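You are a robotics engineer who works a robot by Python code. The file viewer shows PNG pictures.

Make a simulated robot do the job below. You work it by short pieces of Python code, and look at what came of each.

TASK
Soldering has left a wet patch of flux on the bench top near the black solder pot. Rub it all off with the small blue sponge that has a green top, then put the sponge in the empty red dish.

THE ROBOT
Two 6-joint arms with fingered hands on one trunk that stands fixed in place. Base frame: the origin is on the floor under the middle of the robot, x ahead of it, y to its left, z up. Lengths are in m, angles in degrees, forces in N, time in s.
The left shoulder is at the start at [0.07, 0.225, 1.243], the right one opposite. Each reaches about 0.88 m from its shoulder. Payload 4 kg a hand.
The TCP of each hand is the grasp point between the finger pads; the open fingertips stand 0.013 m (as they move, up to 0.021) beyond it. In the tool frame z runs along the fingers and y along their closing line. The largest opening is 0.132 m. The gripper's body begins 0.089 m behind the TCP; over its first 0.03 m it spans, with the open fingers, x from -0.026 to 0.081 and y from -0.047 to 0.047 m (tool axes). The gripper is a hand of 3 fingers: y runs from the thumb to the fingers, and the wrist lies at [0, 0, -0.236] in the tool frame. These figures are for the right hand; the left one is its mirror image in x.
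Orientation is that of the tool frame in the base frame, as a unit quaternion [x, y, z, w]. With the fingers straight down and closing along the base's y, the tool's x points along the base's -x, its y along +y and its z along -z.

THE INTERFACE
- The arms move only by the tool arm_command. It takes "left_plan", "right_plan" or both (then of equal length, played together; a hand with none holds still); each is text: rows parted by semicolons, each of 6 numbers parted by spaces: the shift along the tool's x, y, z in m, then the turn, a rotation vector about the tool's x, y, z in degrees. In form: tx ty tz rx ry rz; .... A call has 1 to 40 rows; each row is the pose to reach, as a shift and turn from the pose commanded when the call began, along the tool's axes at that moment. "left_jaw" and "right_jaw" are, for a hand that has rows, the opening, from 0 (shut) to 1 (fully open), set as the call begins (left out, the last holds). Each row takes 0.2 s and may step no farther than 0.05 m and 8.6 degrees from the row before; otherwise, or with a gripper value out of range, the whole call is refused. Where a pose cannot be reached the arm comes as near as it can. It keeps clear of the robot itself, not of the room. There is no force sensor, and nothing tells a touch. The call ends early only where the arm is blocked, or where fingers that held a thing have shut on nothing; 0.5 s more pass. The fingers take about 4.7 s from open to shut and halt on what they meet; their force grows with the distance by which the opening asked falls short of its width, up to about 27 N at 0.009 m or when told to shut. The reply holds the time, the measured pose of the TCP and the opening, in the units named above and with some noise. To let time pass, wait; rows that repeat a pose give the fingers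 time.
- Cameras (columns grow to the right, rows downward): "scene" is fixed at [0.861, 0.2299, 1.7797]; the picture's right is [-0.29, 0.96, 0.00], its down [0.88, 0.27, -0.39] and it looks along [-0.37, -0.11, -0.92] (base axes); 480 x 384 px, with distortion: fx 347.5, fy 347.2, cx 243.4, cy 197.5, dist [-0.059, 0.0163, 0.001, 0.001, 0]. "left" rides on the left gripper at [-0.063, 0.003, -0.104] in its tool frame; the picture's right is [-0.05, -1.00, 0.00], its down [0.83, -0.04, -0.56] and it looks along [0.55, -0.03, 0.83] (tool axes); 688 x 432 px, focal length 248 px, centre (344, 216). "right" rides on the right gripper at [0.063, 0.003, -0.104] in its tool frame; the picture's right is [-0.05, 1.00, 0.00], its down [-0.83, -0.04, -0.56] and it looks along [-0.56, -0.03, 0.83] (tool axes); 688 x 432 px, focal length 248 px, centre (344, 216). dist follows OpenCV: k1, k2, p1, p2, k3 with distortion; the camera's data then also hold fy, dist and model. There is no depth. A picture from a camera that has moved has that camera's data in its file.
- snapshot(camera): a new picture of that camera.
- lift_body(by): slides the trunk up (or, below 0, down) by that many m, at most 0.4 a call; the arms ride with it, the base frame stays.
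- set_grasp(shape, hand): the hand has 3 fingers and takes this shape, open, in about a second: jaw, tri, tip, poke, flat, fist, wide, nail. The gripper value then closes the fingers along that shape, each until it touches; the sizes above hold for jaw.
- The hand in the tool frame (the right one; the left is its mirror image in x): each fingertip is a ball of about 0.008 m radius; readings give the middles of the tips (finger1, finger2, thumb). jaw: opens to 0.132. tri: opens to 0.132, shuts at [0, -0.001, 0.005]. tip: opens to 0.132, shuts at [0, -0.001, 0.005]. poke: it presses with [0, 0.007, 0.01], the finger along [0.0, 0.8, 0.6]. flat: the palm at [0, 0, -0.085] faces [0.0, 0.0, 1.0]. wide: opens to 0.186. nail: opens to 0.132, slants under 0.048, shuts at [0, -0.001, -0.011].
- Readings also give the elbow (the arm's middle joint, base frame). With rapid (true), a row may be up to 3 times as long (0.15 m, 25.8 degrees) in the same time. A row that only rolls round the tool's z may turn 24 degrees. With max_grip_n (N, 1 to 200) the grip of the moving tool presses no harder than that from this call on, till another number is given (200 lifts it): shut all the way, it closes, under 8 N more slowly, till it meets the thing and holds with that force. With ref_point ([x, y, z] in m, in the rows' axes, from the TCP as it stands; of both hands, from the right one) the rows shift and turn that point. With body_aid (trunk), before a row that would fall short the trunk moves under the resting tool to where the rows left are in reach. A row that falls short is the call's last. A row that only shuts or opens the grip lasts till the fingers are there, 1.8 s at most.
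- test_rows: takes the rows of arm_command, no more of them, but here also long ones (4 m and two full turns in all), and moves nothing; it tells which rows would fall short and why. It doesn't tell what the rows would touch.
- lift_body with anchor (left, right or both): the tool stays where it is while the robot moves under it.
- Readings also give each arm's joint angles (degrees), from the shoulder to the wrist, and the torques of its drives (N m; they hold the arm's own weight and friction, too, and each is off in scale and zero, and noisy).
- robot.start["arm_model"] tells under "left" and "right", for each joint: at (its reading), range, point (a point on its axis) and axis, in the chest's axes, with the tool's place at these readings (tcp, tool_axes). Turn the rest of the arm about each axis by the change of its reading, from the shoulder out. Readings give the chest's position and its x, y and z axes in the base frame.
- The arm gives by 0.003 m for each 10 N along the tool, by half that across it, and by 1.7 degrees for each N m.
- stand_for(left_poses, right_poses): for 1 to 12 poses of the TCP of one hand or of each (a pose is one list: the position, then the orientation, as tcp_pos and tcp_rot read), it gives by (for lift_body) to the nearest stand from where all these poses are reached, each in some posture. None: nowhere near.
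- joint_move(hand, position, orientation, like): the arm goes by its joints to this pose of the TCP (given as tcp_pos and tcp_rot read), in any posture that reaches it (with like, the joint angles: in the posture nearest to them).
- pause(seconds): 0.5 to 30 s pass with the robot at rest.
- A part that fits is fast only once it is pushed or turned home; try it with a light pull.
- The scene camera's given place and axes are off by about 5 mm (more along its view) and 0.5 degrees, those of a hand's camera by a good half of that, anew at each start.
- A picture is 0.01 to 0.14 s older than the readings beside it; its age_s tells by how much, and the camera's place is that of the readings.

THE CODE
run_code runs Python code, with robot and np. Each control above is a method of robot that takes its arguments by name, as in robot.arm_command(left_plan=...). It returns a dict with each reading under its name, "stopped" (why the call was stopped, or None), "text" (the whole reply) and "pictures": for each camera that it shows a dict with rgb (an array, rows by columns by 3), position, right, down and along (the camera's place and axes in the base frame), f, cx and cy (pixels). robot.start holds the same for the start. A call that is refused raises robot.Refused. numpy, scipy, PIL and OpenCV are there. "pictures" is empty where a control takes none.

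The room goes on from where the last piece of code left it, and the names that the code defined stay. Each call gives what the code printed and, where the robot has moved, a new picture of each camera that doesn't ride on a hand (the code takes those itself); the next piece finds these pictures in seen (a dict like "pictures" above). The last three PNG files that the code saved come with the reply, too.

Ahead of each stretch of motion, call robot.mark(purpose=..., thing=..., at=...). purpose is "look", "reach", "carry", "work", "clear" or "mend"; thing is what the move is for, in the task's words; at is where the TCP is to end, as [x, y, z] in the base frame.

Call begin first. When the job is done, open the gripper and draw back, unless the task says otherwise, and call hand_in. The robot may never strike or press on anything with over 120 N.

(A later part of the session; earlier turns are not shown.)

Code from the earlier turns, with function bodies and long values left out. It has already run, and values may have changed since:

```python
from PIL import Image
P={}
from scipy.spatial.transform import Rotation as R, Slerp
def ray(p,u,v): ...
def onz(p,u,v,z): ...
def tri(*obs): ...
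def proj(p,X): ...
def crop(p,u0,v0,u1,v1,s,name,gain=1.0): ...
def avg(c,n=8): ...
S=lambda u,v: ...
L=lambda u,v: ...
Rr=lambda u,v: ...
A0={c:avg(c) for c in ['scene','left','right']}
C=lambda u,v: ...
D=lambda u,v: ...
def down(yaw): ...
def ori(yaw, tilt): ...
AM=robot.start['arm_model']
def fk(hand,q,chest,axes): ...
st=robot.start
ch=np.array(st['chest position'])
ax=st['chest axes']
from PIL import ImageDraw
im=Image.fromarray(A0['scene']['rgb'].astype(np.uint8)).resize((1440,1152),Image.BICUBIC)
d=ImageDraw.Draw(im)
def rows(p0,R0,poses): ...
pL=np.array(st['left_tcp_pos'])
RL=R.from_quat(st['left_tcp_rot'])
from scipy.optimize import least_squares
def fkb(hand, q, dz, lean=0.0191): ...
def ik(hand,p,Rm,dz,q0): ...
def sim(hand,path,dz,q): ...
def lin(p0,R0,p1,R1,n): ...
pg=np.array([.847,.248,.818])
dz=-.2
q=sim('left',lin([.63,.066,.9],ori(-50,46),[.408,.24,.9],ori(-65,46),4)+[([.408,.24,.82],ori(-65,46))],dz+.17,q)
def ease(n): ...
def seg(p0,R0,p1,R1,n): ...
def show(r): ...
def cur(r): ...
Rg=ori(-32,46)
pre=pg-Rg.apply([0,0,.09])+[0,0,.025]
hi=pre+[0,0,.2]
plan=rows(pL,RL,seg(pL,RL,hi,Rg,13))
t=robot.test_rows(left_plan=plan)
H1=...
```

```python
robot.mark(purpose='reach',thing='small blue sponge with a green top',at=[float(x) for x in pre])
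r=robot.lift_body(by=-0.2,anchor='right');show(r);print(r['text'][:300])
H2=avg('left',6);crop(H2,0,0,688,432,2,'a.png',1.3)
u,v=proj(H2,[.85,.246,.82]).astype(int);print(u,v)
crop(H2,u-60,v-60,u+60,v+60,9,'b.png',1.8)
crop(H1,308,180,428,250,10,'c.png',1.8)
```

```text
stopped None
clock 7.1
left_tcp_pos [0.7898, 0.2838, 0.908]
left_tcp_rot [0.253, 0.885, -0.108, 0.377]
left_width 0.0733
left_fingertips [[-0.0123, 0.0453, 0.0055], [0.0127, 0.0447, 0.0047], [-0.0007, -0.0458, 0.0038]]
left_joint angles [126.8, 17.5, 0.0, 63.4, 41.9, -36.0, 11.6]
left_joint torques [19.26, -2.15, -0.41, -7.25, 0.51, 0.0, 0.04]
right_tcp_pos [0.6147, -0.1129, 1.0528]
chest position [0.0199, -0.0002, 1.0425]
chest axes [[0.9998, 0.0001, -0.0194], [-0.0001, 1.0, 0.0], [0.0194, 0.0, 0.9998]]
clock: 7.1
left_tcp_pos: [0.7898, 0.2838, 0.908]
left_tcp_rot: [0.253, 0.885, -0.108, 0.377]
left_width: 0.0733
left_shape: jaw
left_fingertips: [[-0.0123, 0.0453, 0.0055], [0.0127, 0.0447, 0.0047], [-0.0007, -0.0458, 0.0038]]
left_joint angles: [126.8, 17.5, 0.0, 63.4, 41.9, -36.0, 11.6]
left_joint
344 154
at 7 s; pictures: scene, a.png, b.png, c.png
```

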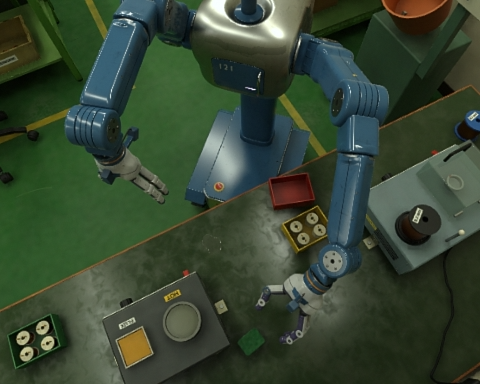

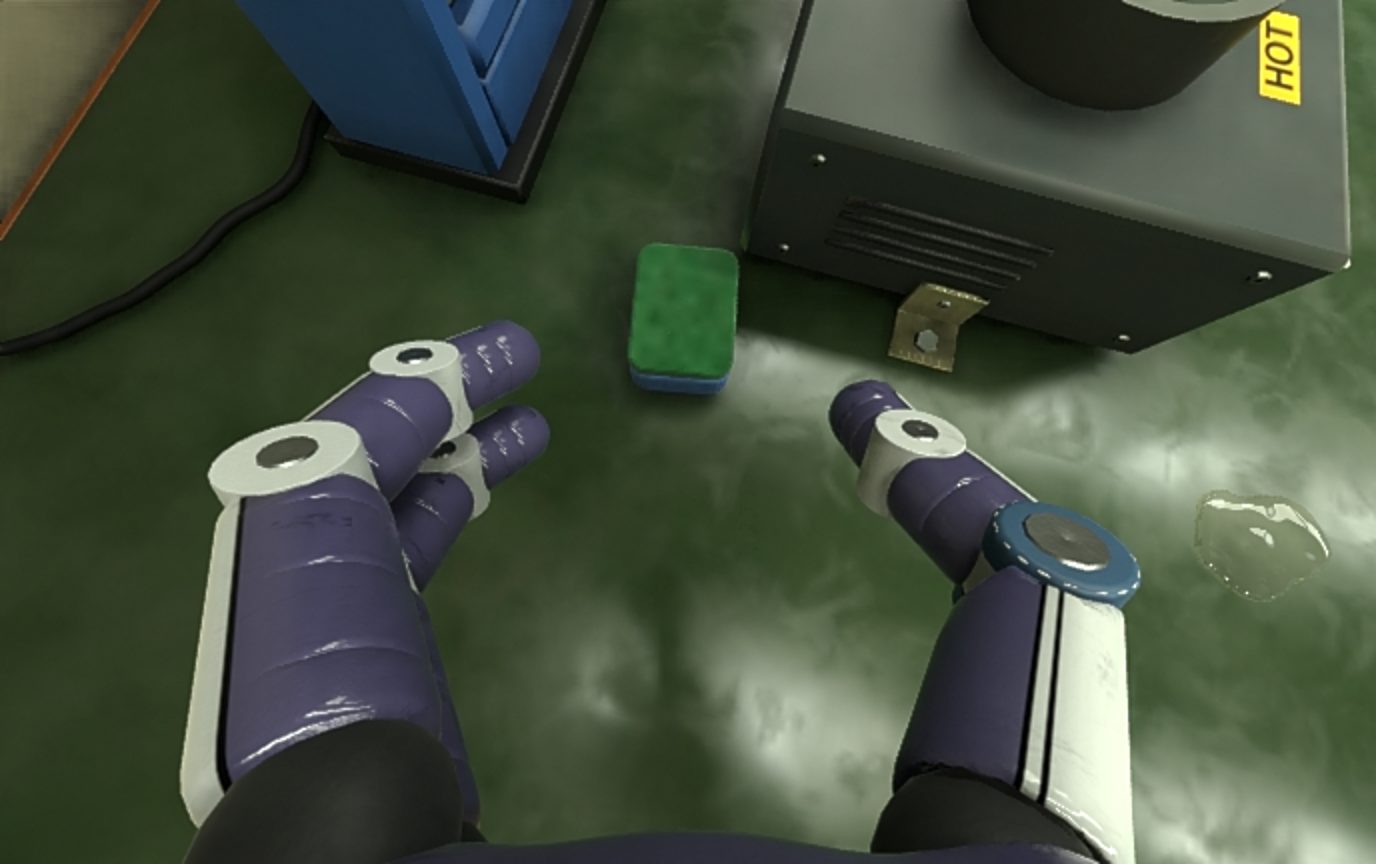

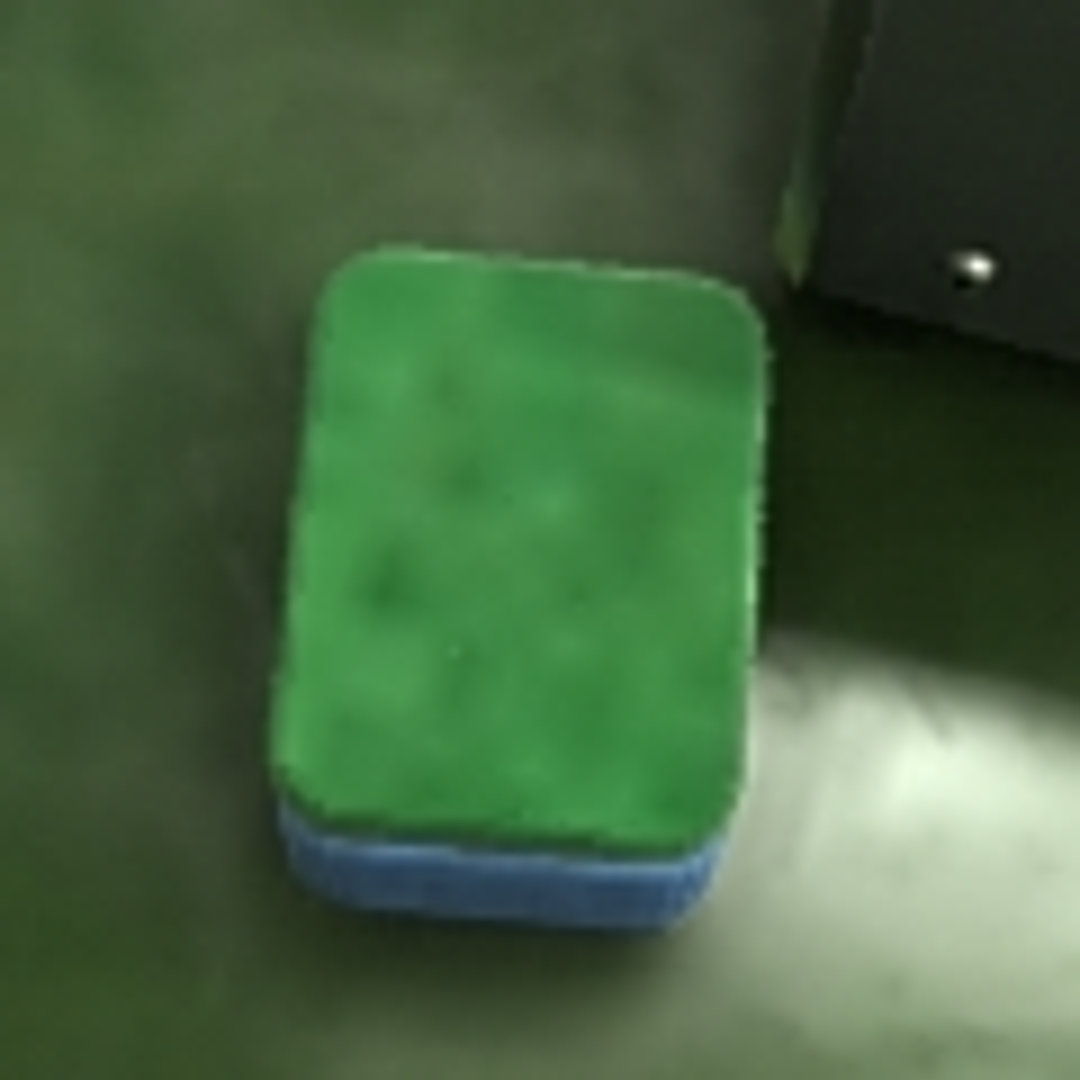

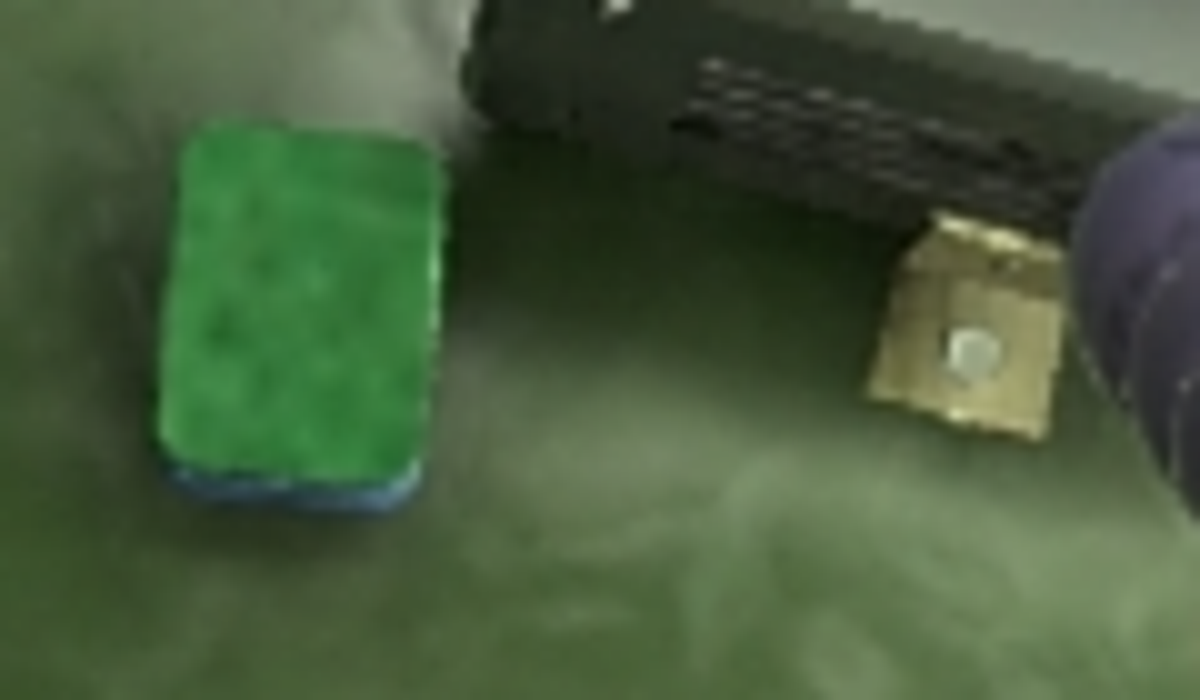

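```python
last=r
B=lambda u,v:(H2,284+(u+.5)/9-.5,94+(v+.5)/9-.5)
Cc=lambda u,v:(H1,308+(u+.5)/10-.5,180+(v+.5)/10-.5)
F2=lambda u,v:(H2,(u+.5)/2-.5,(v+.5)/2-.5)
F1=lambda u,v:(H1,(u+.5)/2-.5,(v+.5)/2-.5)
print(H1['position'],H2['position'])
c2=[(318,240),(772,274),(742,842),(268,808)]
c1=[(182,118),(447,140),(425,482),(155,462)]
for z in [.815,.82,.825,.83,.835]:
    a=np.array([onz(*B(*c),z) for c in c2]);b=np.array([onz(*Cc(*c),z) for c in c1])
    e=a[0]-a[3]+a[1]-a[2]
    print(z,a.mean(0).round(4),np.linalg.norm(a-np.roll(a,1,0),axis=1).round(4),np.degrees(np.arctan2(e[1],e[0])).round(1),b.mean(0).round(4),np.linalg.norm(b-np.roll(b,1,0),axis=1).round(4))
print('centre',tri(B(526,535),Cc(302,298)),tri(B(526,535),C(568,922)))
print('bolt',tri(F2(927,341),Cc(973,353)),tri(F2(927,341),C(360,678)))
print('bracket',tri(F2(889,356),Cc(866,398)),tri(F2(953,371),Cc(1046,440)),tri(F2(889,356),C(408,703)),tri(F2(953,371),C(369,624)))
print('patch',tri(F2(1260,542),S(636,730)),tri(F2(1260,542),Rr(956,215)))
for zt in [.82,.825,.83]:
    top=onz(*B(505,825),zt)
    o,dd=ray(*B(497,922));w=np.array([np.cos(np.radians(-35)),np.sin(np.radians(-35)),0])
    s=((top-o)@w)/(dd@w);print(zt,top,o+s*dd)
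```

```text
[0.767  0.302  1.2229] [0.7668 0.3034 1.024 ]
0.815 [0.8544 0.2459 0.815 ] [0.0626 0.0476 0.0627 0.0468] -33.6 [0.8514 0.2469 0.815 ] [0.0601 0.0458 0.0599 0.0452]
0.82 [0.8523 0.2473 0.82  ] [0.0611 0.0465 0.0612 0.0457] -33.6 [0.8503 0.2476 0.82  ] [0.0594 0.0452 0.0591 0.0446]
0.825 [0.8502 0.2487 0.825 ] [0.0596 0.0453 0.0597 0.0446] -33.6 [0.8493 0.2483 0.825 ] [0.0587 0.0446 0.0584 0.0441]
0.83 [0.8481 0.2501 0.83  ] [0.0581 0.0442 0.0582 0.0435] -33.6 [0.8483 0.2489 0.83  ] [0.0579 0.0441 0.0577 0.0435]
0.835 [0.846  0.2514 0.835 ] [0.0566 0.0431 0.0567 0.0424] -33.6 [0.8472 0.2496 0.835 ] [0.0572 0.0435 0.0569 0.043 ]
centre (array([0.8493, 0.2488, 0.8261]), [0.0004, 0.0004]) (array([0.851 , 0.247 , 0.8212]), [0.001, 0.001])
bolt (array([0.7872, 0.1465, 0.7998]), [0.0003, 0.0003]) (array([0.7879, 0.1435, 0.7953]), [0.0006, 0.0006])
bracket (array([0.79  , 0.1674, 0.7994]), [0.0002, 0.0002]) (array([0.768 , 0.1432, 0.7981]), [0.0, 0.0]) (array([0.7911, 0.1641, 0.7936]), [0.0007, 0.0007]) (array([0.7679, 0.1405, 0.7944]), [0.0001, 0.0001])
patch (array([0.6263, 0.0611, 0.7936]), [0.0001, 0.0001]) (array([0.6273, 0.0654, 0.7972]), [0.0012, 0.0012])
0.82 [0.82684105 0.26426931 0.82      ] [0.82696674 0.26444881 0.78782711]
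0.825 [0.82536946 0.26522839 0.825     ] [0.82549207 0.2654035  0.79361566]
0.83 [0.82389786 0.26618748 0.83      ] [0.82401739 0.26635818 0.79940421]
at 7 s; pictures: none, as the robot has not moved
```

```python
p0,R0=cur(last)
sc=np.array([.8495,.2485,0]);la=np.array([np.cos(np.radians(-34)),np.sin(np.radians(-34)),0])
for yaw in [-33,-30]:
  for tilt in [38,40,41,42,43,44]:
    pg=sc-la*0.007+[0,0,.819]
    t=robot.test_rows(left_plan=rows(p0,R0,seg(p0,R0,pg,ori(yaw,tilt),6)))
    q,e=ik('left',pg,ori(yaw,tilt),-.2,last['left_joint angles'])
    print(yaw,tilt,q.round(0),t['text'][:150].split('\n')[0])
```

```text
-33 38 [ 97.  10.   0.  18.  31. -52.  34.] left hand would fall short: row 5, 6 (row 5: the arm is stretched; short by 0.018 m and 1.0 degrees; no clear posture reaches the last pose from here;
-33 40 [100.  10.   0.  26.  34. -48.  29.] left hand would fall short: row 5, 6 (row 5: the arm is stretched; short by 0.013 m and 1.0 degrees; no clear posture reaches the last pose from here;
-33 41 [101.  10.   0.  29.  36. -46.  26.] left hand would fall short: row 5, 6 (row 5: the arm is stretched; short by 0.011 m and 0.0 degrees; no clear posture reaches the last pose from here;
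-33 42 [102.  11.   0.  31.  38. -45.  24.] left hand would fall short: row 5, 6 (row 5: the arm is stretched; short by 0.008 m and 0.0 degrees; no clear posture reaches the last pose from here;
-33 43 [103.  11.   0.  33.  40. -43.  22.] left hand would fall short: row 5, 6 (row 5: the arm is stretched; short by 0.004 m and 0.0 degrees; no clear posture reaches the last pose from here;
-33 44 [104.  11.   0.  34.  42. -42.  20.] left hand would fall short: row 6 (row 6: the arm is stretched; short by 0.007 m and 0.0 degrees; no clear posture reaches the last pose from here; it
-30 38 [101.   9.   0.  27.  30. -47.  35.] left hand would fall short: row 5, 6 (row 5: the arm is stretched; short by 0.012 m and 1.0 degrees; no clear posture reaches the last pose from here;
-30 40 [103.  10.   0.  32.  34. -43.  30.] left hand would fall short: row 5, 6 (row 5: the arm is stretched; short by 0.006 m and 0.0 degrees; no clear posture reaches the last pose from here;
-30 41 [104.  10.   0.  34.  36. -42.  28.] left hand would fall short: row 5, 6 (row 5: the arm is stretched; short by 0.003 m and 0.0 degrees; no clear posture reaches the last pose from here;
-30 42 [105.  10.   0.  36.  38. -40.  26.] left hand would fall short: row 6 (row 6: the arm is stretched; short by 0.006 m and 0.0 degrees; no clear posture reaches the last pose from here; it
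-30 43 [105.  11.   0.  37.  40. -39.  23.] every row is in reach
-30 44 [106.  11.   0.  39.  42. -38.  21.] every row is in reach
at 7 s; pictures: scene
```

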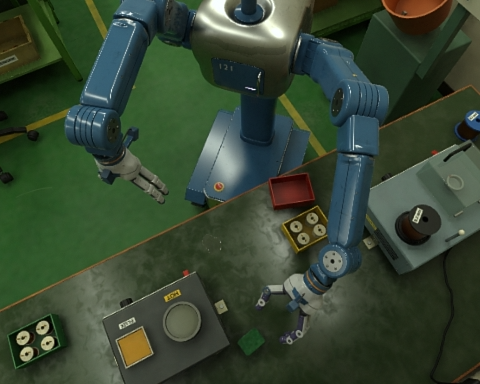

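```python
Rg=ori(-30,43.5);pg=sc-la*0.007+[0,0,.8205]
plan=rows(p0,R0,seg(p0,R0,pg,Rg,8))
t=robot.test_rows(left_plan=plan);print(t['text'])
if 'short' not in t['text']:
    robot.mark(purpose='reach',thing='small blue sponge with a green top',at=[float(x) for x in pg])
    last=robot.arm_command(left_plan=plan,left_jaw=0.46);show(last);print(pg,Rg.as_quat())
    H3=avg('left',6);crop(H3,0,0,688,432,2,'a.png',1.3)
    crop(H3,244,110,444,290,6,'b.png',1.8)
```

```text
every row is in reach
left fingertips at the last pose, as now bent (base frame): [[0.878, 0.284, 0.824], [0.863, 0.293, 0.807], [0.824, 0.21, 0.816]]
stopped None
clock 9.2
left_tcp_pos [0.8473, 0.2519, 0.8228]
left_tcp_rot [0.243, 0.898, -0.096, 0.354]
left_width 0.06
left_fingertips [[-0.0124, 0.0382, 0.0048], [0.0124, 0.0369, 0.0049], [0.0, -0.0385, 0.0042]]
left_joint angles [104.2, 10.4, 0.0, 34.6, 39.3, -40.7, 24.8]
left_joint torques [19.1, -1.16, -0.4, -7.08, 0.28, 0.06, 0.09]
right_tcp_pos [0.6144, -0.1129, 1.0527]
chest position [0.0194, -0.0003, 1.0428]
chest axes [[0.9998, 0.0, -0.0188], [0.0, 1.0, 0.0001], [0.0188, -0.0001, 0.9998]]
[0.84369674 0.25241435 0.8205    ] [ 0.2403936   0.89716113 -0.09590732  0.357931  ]
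at 9 s; pictures: scene, a.png, b.png
```

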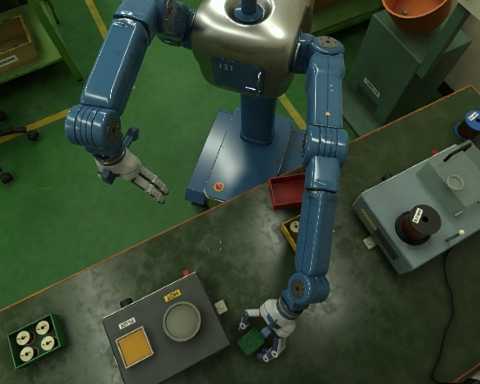

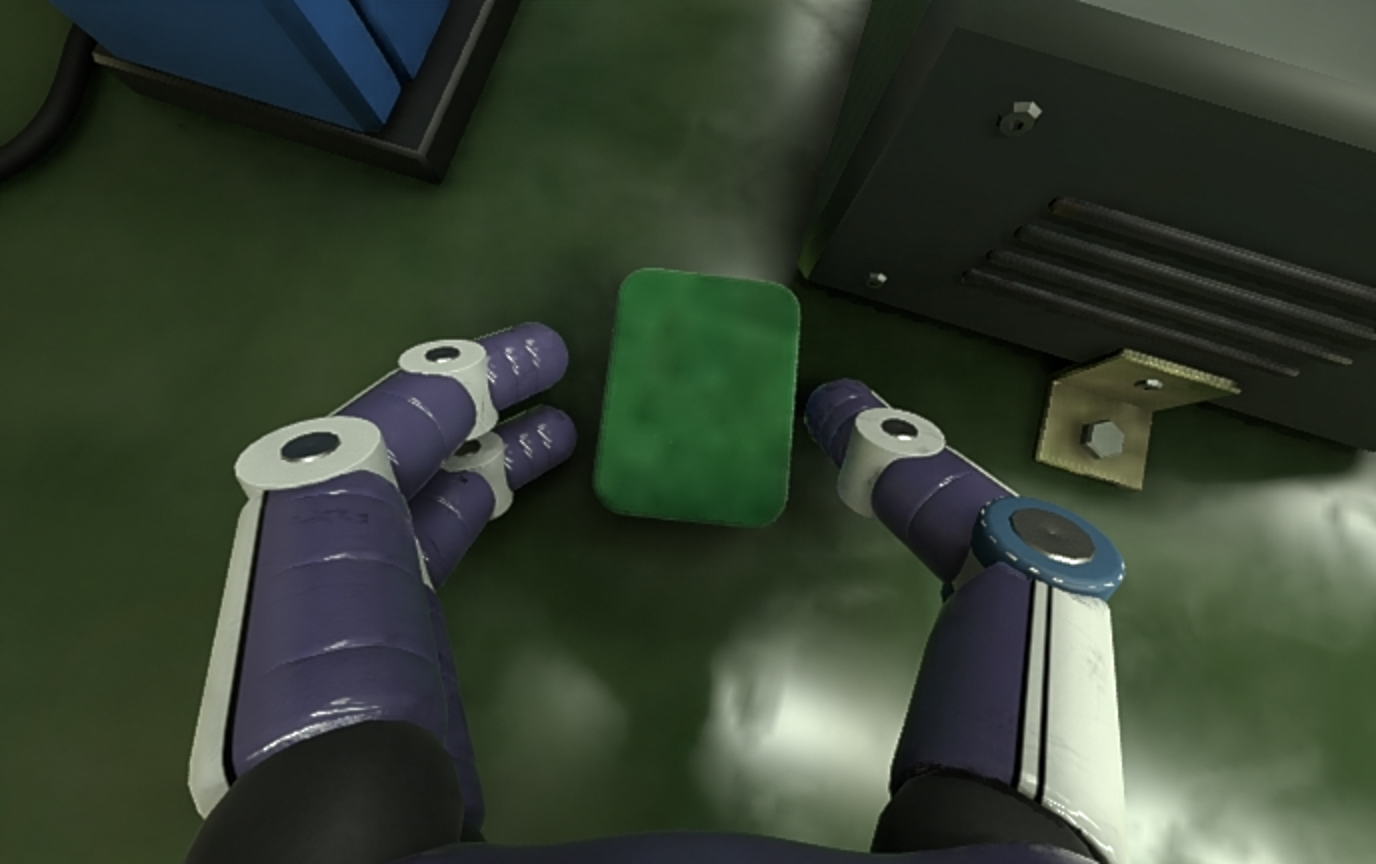

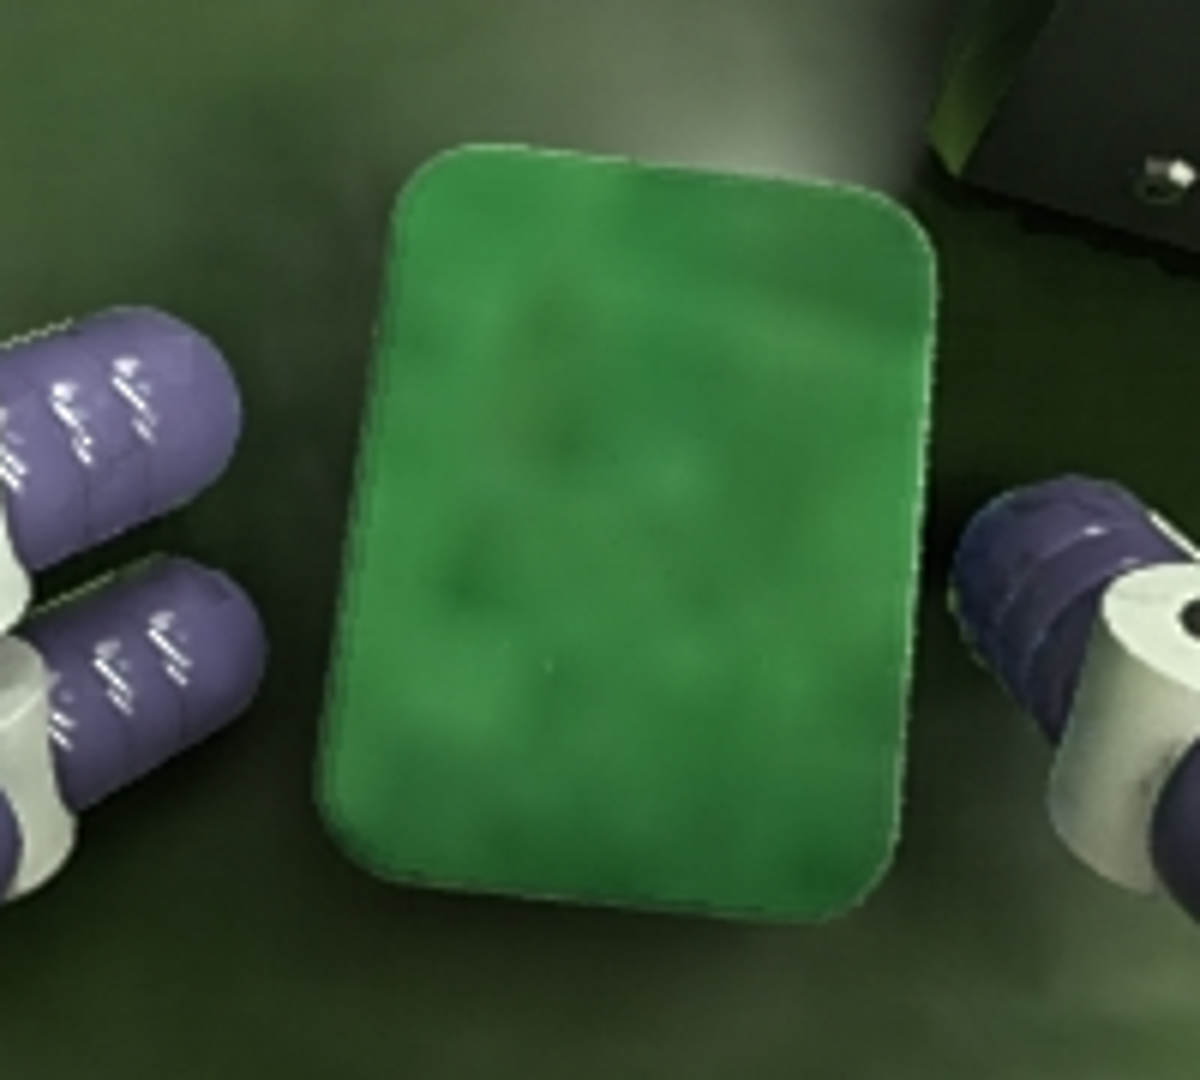

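```python
E=lambda u,v:(H3,244+(u+.5)/6-.5,110+(v+.5)/6-.5)
F3=lambda u,v:(H3,(u+.5)/2-.5,(v+.5)/2-.5)
print(H3['position'])
c3=[(404,132),(942,194),(889,931),(303,875)]
for z in [.82,.825,.83,.835]:
    a=np.array([onz(*B(*c),z) for c in c2]);b=np.array([onz(*E(*c),z) for c in c3])
    print(z,a.mean(0).round(4),np.linalg.norm(a-np.roll(a,1,0),axis=1).round(4),b.mean(0).round(4),np.linalg.norm(b-np.roll(b,1,0),axis=1).round(4))
print('speck',tri(B(456,651),E(549,665)),'dark',tri(B(384,590),E(463,583)),'light',tri(B(553,500),E(675,475)))
print('bracket',tri(F2(889,356),F3(1036,459)),tri(F2(953,371),F3(1142,490)),'bolt',tri(F2(927,341),F3(1105,438)))
print('fan foot',tri(F2(525,204),F3(441,184)),'pot foot',tri(B(797,287),E(950,180)))
p0,R0=cur(last)
for t in last['left_fingertips']:
    X=p0+R0.apply(t);print(X.round(4),((proj(H3,X)-[244,110]+.5)*6).round(0))
crop(H3,500,160,640,260,8,'a.png',2.2);crop(H2,435,135,505,195,14,'b.png',2.2)
```

```text
[0.8268 0.2683 0.9406]
0.82 [0.8523 0.2473 0.82  ] [0.0611 0.0465 0.0612 0.0457] [0.8493 0.2476 0.82  ] [0.0639 0.0471 0.0635 0.0471]
0.825 [0.8502 0.2487 0.825 ] [0.0596 0.0453 0.0597 0.0446] [0.8483 0.2484 0.825 ] [0.0612 0.0451 0.0608 0.0451]
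0.83 [0.8481 0.2501 0.83  ] [0.0581 0.0442 0.0582 0.0435] [0.8474 0.2493 0.83  ] [0.0586 0.0432 0.0582 0.0432]
0.835 [0.846  0.2514 0.835 ] [0.0566 0.0431 0.0567 0.0424] [0.8465 0.2501 0.835 ] [0.0559 0.0412 0.0556 0.0412]
speck (array([0.8409, 0.261 , 0.8292]), [0.0006, 0.0006]) dark (array([0.8497, 0.2638, 0.8285]), [0.0006, 0.0006]) light (array([0.8489, 0.246 , 0.8316]), [0.0006, 0.0006])
bracket (array([0.7897, 0.1679, 0.8013]), [0.0006, 0.0006]) (array([0.768 , 0.146 , 0.8026]), [0.0003, 0.0003]) bolt (array([0.7866, 0.1504, 0.8064]), [0.0006, 0.0006])
fan foot (array([0.955 , 0.2842, 0.7916]), [0.0002, 0.0002]) pot foot (array([0.8639, 0.2079, 0.8174]), [0.0003, 0.0003])
[0.8772 0.2787 0.8277] [125. 366.]
[0.861  0.2866 0.8107] [176. 630.]
[0.8304 0.2172 0.8197] [1060.  550.]
at 9 s; pictures: a.png, b.png
```

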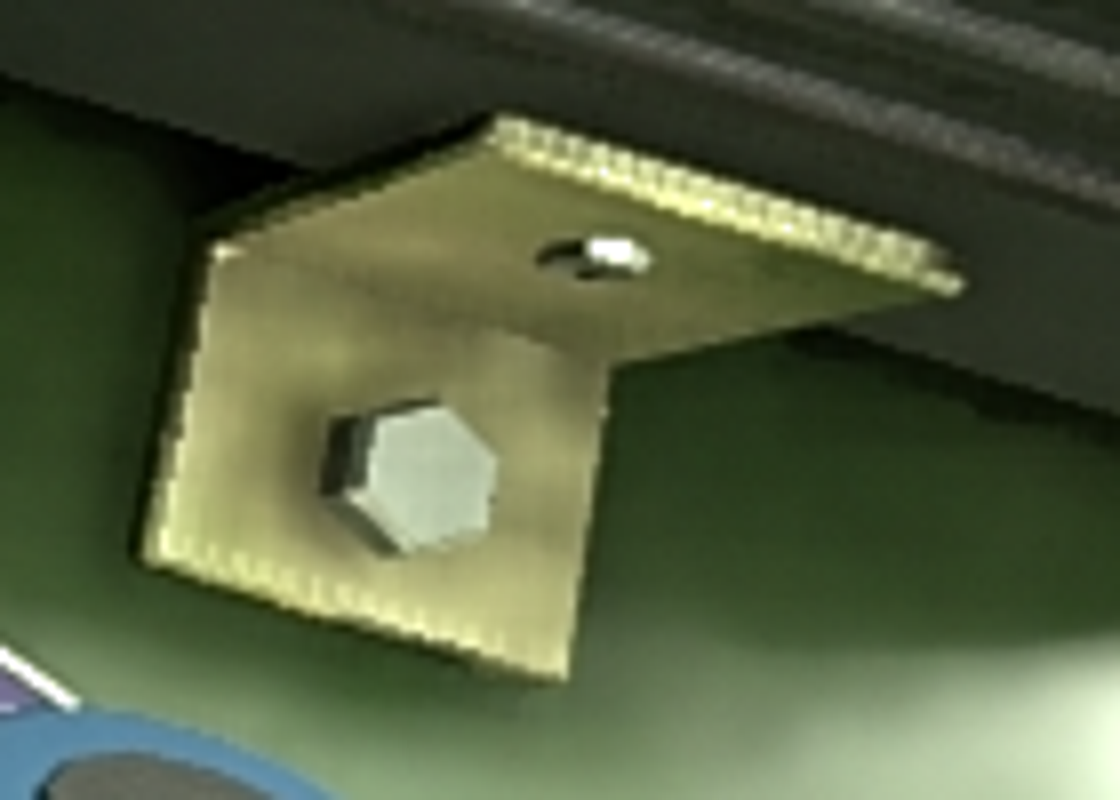

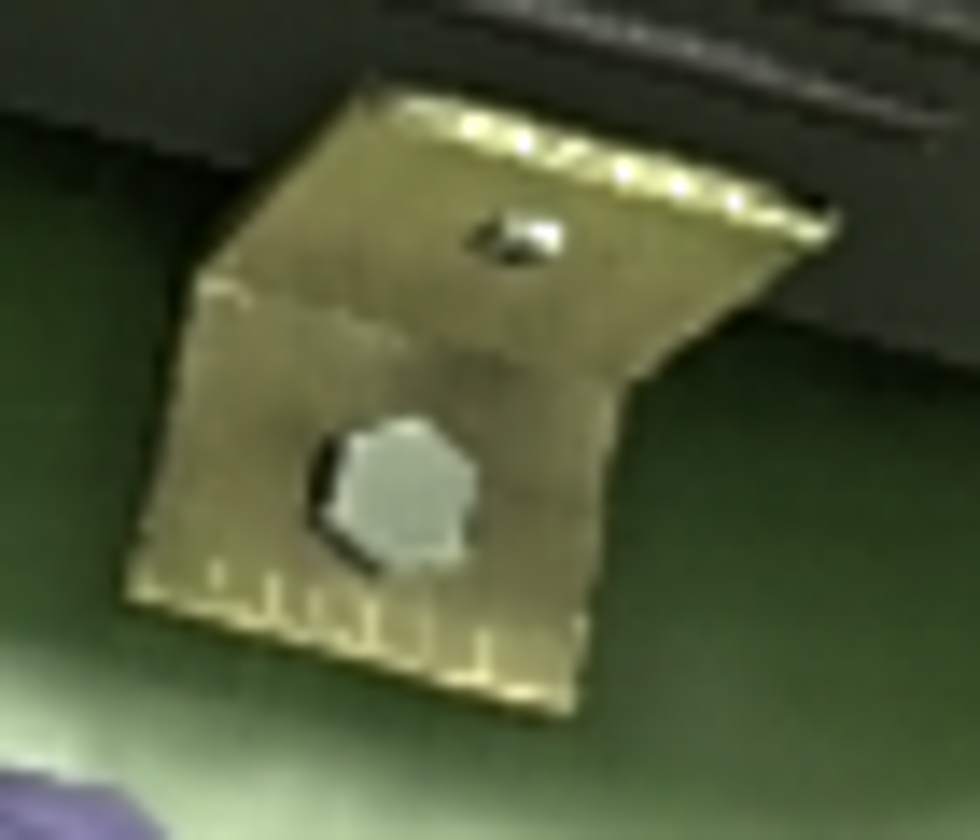

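```python
tg=p0+[0,0,-.002]+R0.apply([0,-.002,0])-la*0.001
plan=rows(p0,R0,[(tg,R0)]*5)
print(robot.test_rows(left_plan=plan)['text'])
robot.mark(purpose='reach',thing='small blue sponge with a green top',at=[float(x) for x in tg])
last=robot.arm_command(left_plan=plan,left_jaw=0,max_grip_n=22);show(last);grasp=last
H4=avg('left',6);crop(H4,0,0,688,432,2,'a.png',1.3)
crop(H4,244,110,444,290,6,'b.png',1.8);print(H4['position'])
```

```text
every row is in reach
left fingertips at the last pose, as now bent (base frame): [[0.872, 0.277, 0.822], [0.857, 0.285, 0.805], [0.826, 0.215, 0.814]]
stopped None
clock 10.6
left_tcp_pos [0.8442, 0.251, 0.821]
left_tcp_rot [0.244, 0.897, -0.095, 0.356]
left_width 0.035
left_fingertips [[-0.0116, 0.0236, 0.0055], [0.0128, 0.0357, 0.0053], [-0.0005, -0.0243, 0.0054]]
left_joint angles [105.1, 10.4, 0.0, 36.9, 40.4, -39.3, 23.2]
left_joint torques [17.74, -0.39, -0.29, -5.64, 0.07, -0.08, 0.1]
right_tcp_pos [0.6142, -0.1131, 1.0527]
chest position [0.0196, -0.0006, 1.0429]
chest axes [[0.9998, 0.0, -0.0186], [0.0, 1.0, 0.0003], [0.0186, -0.0003, 0.9998]]
[0.8243 0.2663 0.941 ]
at 11 s; pictures: scene, a.png, b.png
```

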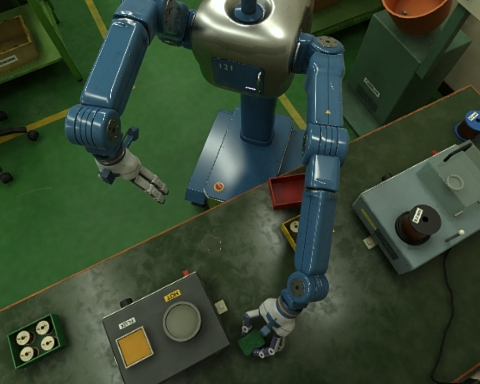

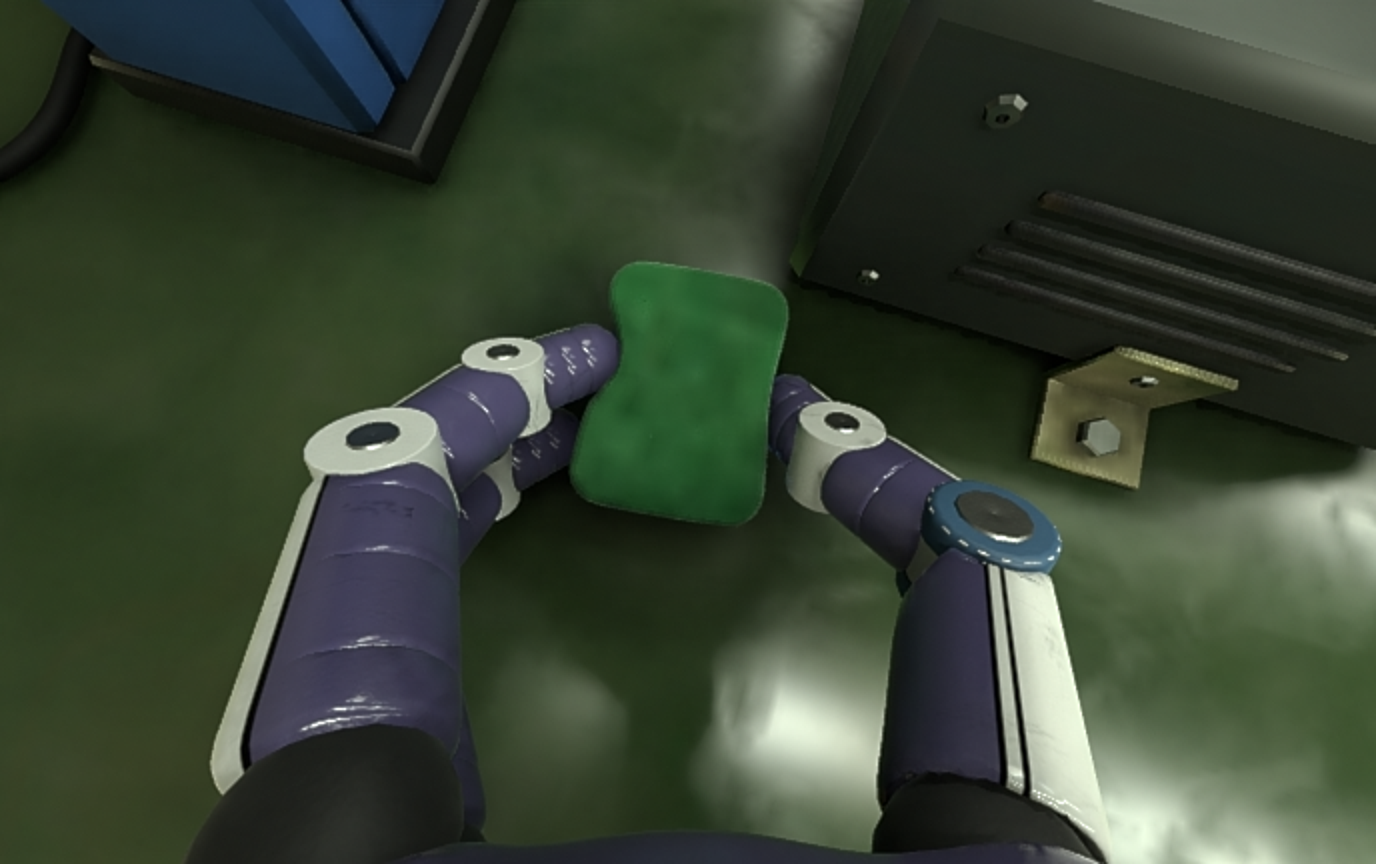

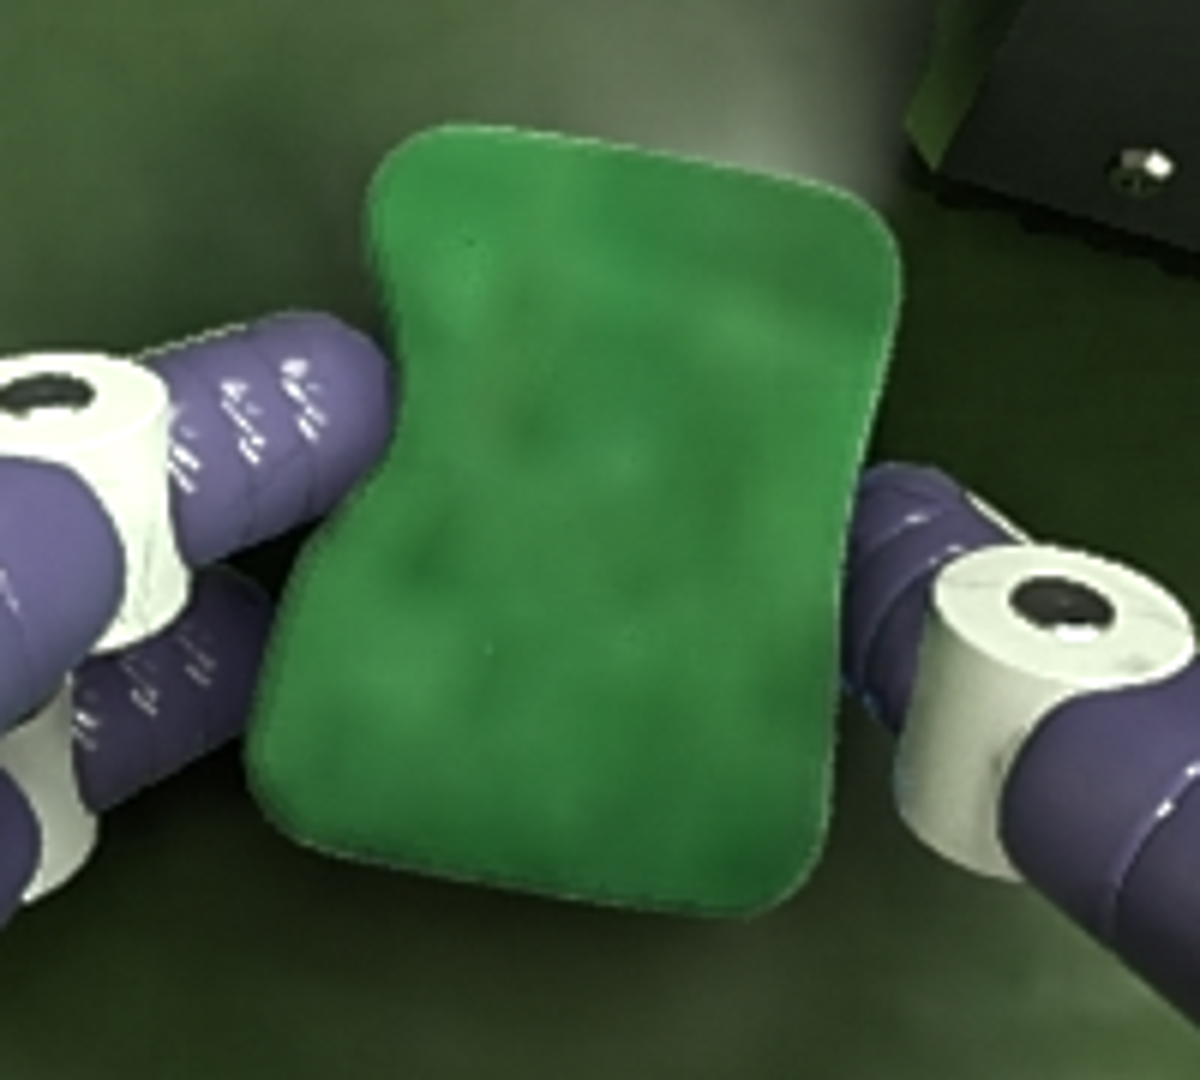

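```python
p0,R0=cur(last)
away=np.array([-.70,.713,0])
tg=p0+[0,0,.035]+away*0.012+np.array([-.008,-.008,0])
path=[(p0+(tg-p0)*s,R0) for s in [.04,.1,.2,.42,.7,.92,1]]
plan=rows(p0,R0,path)
t=robot.test_rows(left_plan=plan);print(t['text'])
if 'short' not in t['text']:
    robot.mark(purpose='carry',thing='small blue sponge with a green top',at=[float(x) for x in tg])
    last=robot.arm_command(left_plan=plan,left_jaw=0);show(last)
    H5=avg('left',6);crop(H5,0,0,688,432,2,'a.png',1.3)
    crop(H5,244,110,444,290,6,'b.png',1.8);print(H5['position'])
```

```text
every row is in reach
left fingertips at the last pose, as now bent (base frame): [[0.849, 0.265, 0.856], [0.839, 0.284, 0.84], [0.817, 0.228, 0.848]]
stopped None
clock 12.4
left_tcp_pos [0.8253, 0.2503, 0.8526]
left_tcp_rot [0.242, 0.898, -0.097, 0.353]
left_width 0.0193
left_fingertips [[-0.0125, 0.0155, 0.0052], [0.0125, 0.0263, 0.004], [0.0, -0.0118, 0.0035]]
left_joint angles [114.3, 11.2, 0.0, 49.4, 40.6, -36.6, 20.7]
left_joint torques [19.96, -1.34, -0.42, -7.8, 0.4, 0.04, 0.08]
right_tcp_pos [0.6148, -0.1129, 1.0524]
chest position [0.0195, -0.0, 1.0421]
chest axes [[0.9998, 0.0, -0.0192], [0.0, 1.0, 0.0], [0.0192, 0.0, 0.9998]]
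[0.8067 0.2668 0.9708]
at 12 s; pictures: scene, a.png, b.png
```

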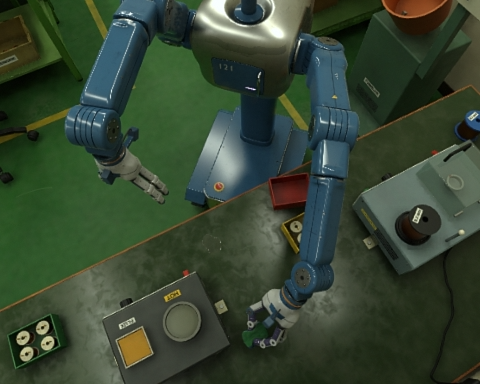

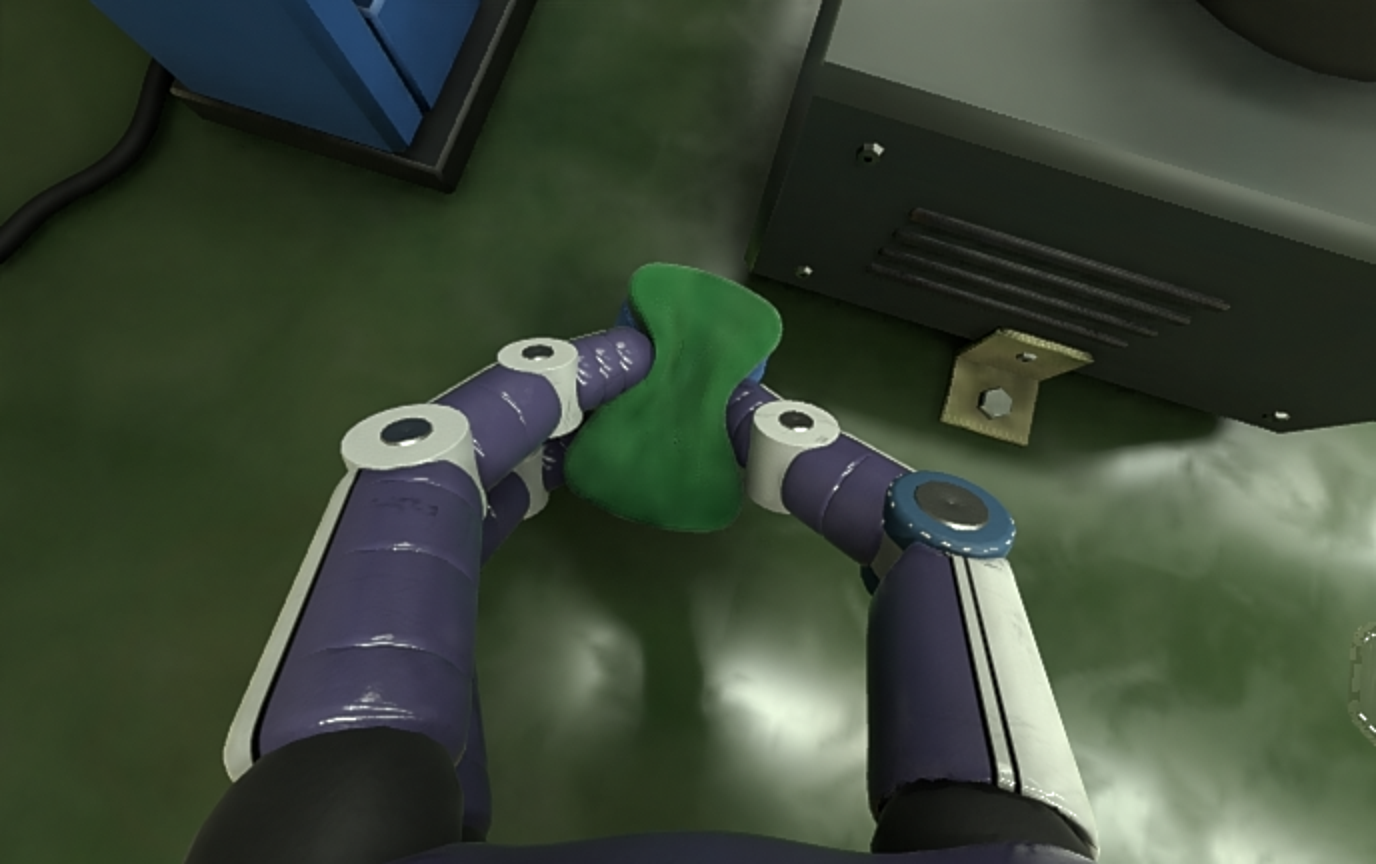

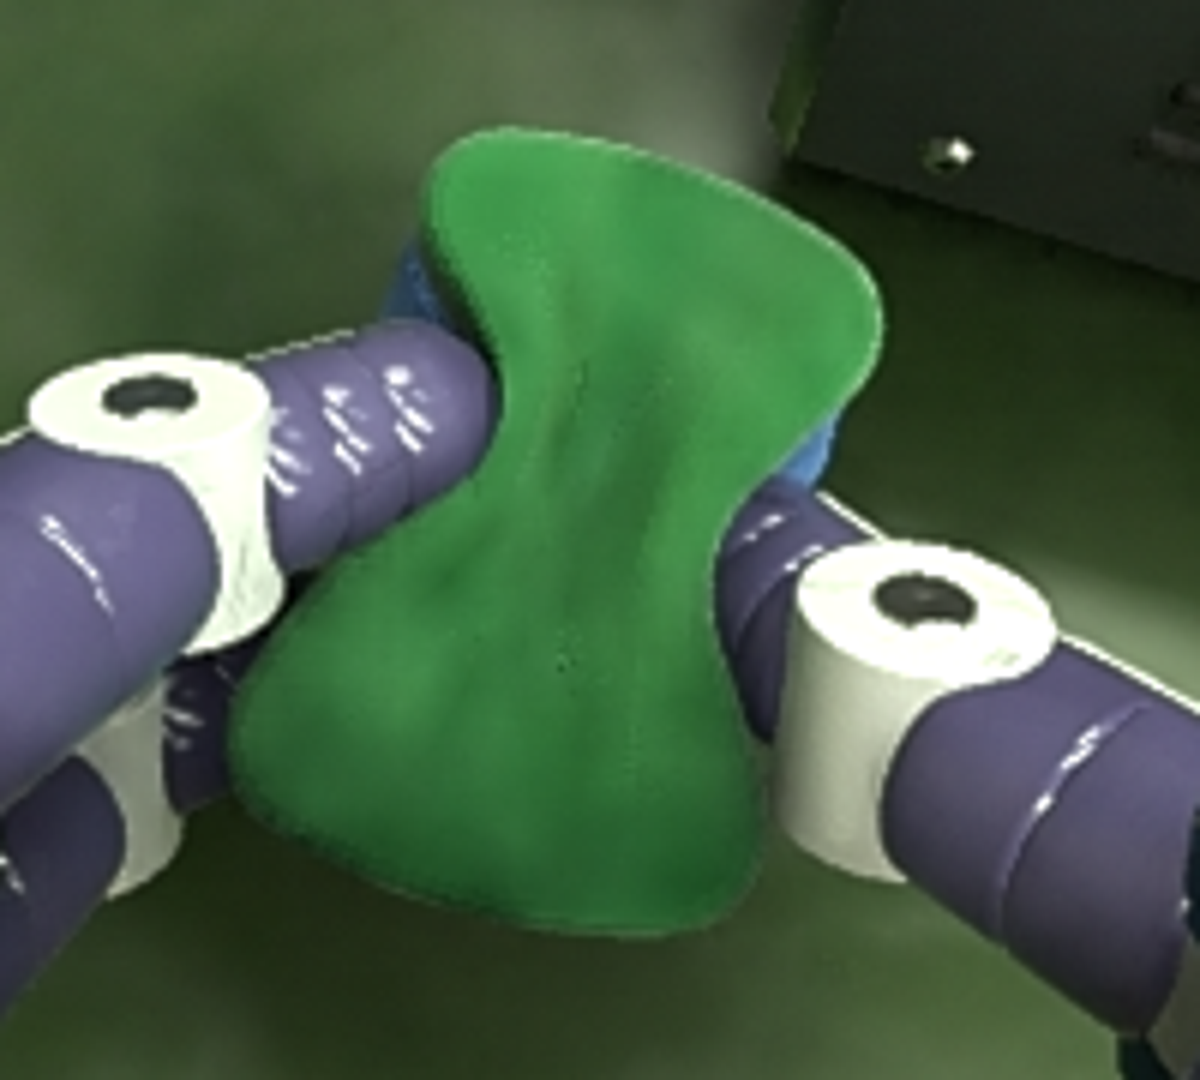

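```python
pc=np.array([.629,.065,0]);ua=np.array([.7071,-.7071,0]);un=np.array([.7071,.7071,0])
def W(a,n,z): return pc+a*ua+n*un+[0,0,z]
def bez(ps,R0,R1,n):
    sl=Slerp([0,1],R.concatenate([R0,R1]));out=[]
    for t in ease(n):
        q=[np.array(x,float) for x in ps]
        while len(q)>1:q=[a+(b-a)*t for a,b in zip(q[:-1],q[1:])]
        out.append((q[0],sl(min(t,1))))
    return out
p0,R0=cur(last)
tg=W(-.045,0,.845);R1=ori(-36,43.5)
path=bez([p0,(p0+tg)/2+away*.03+[0,0,.03],tg],R0,R1,12)
plan=rows(p0,R0,path)
t=robot.test_rows(left_plan=plan);print(t['text'])
for tl in [0,10,25]:
    print(tl,robot.test_rows(left_plan=rows(p0,R0,path+[(W(a,n,.815),ori(-45,tl)) for a,n in [(-.04,0),(-.04,-.025),(.04,-.025),(.04,.025),(-.04,.025)]]))['text'].split('\n')[0])
if 'short' not in t['text']:
    robot.mark(purpose='carry',thing='small blue sponge with a green top',at=[float(x) for x in tg])
    last=robot.arm_command(left_plan=plan);show(last);print(tg)
    H6=avg('left',6);crop(H6,0,0,688,432,2,'a.png',1.3)
    G6=avg('right',6);crop(G6,370,0,570,160,6,'b.png',2)
```

```text
every row is in reach
left fingertips at the last pose, as now bent (base frame): [[0.618, 0.102, 0.846], [0.609, 0.121, 0.831], [0.594, 0.085, 0.839]]
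0 left hand would fall short: row 13, 14, 15, 16, 17 (row 13: the arm would meet the robot's body; short by 0.014 m and 20.0 degrees; another posture of the arm reaches the last pose; with body_aid the robot looks for a place from which the rows are in reach)
10 left hand would fall short: row 13, 14, 15 (row 13: the arm would meet the robot's body; short by 0.003 m and 4.0 degrees; another posture of the arm reaches the last pose; with body_aid the robot looks for a place from which the rows are in reach)
25 left hand would fall short: row 14, 15 (row 14: the arm would meet the robot's body; short by 0.009 m and 0.0 degrees; another posture of the arm reaches the last pose; with body_aid the robot looks for a place from which the rows are in reach)
stopped None
clock 15.3
left_tcp_pos [0.5998, 0.0961, 0.8423]
left_tcp_rot [0.286, 0.883, -0.113, 0.355]
left_width 0.016
left_fingertips [[-0.0122, 0.0152, 0.0057], [0.0111, 0.025, 0.0036], [0.0003, -0.0106, 0.0032]]
left_joint angles [145.7, -9.7, 0.0, 118.5, 119.8, -30.5, -50.8]
left_joint torques [13.08, 1.49, -0.31, -4.58, 0.54, -0.37, -0.02]
right_tcp_pos [0.6148, -0.1127, 1.0524]
chest position [0.0194, -0.0, 1.0421]
chest axes [[0.9998, 0.0, -0.0192], [0.0, 1.0, -0.0001], [0.0192, 0.0001, 0.9998]]
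[0.5971805 0.0968195 0.845    ]
at 15 s; pictures: scene, a.png, b.png
```

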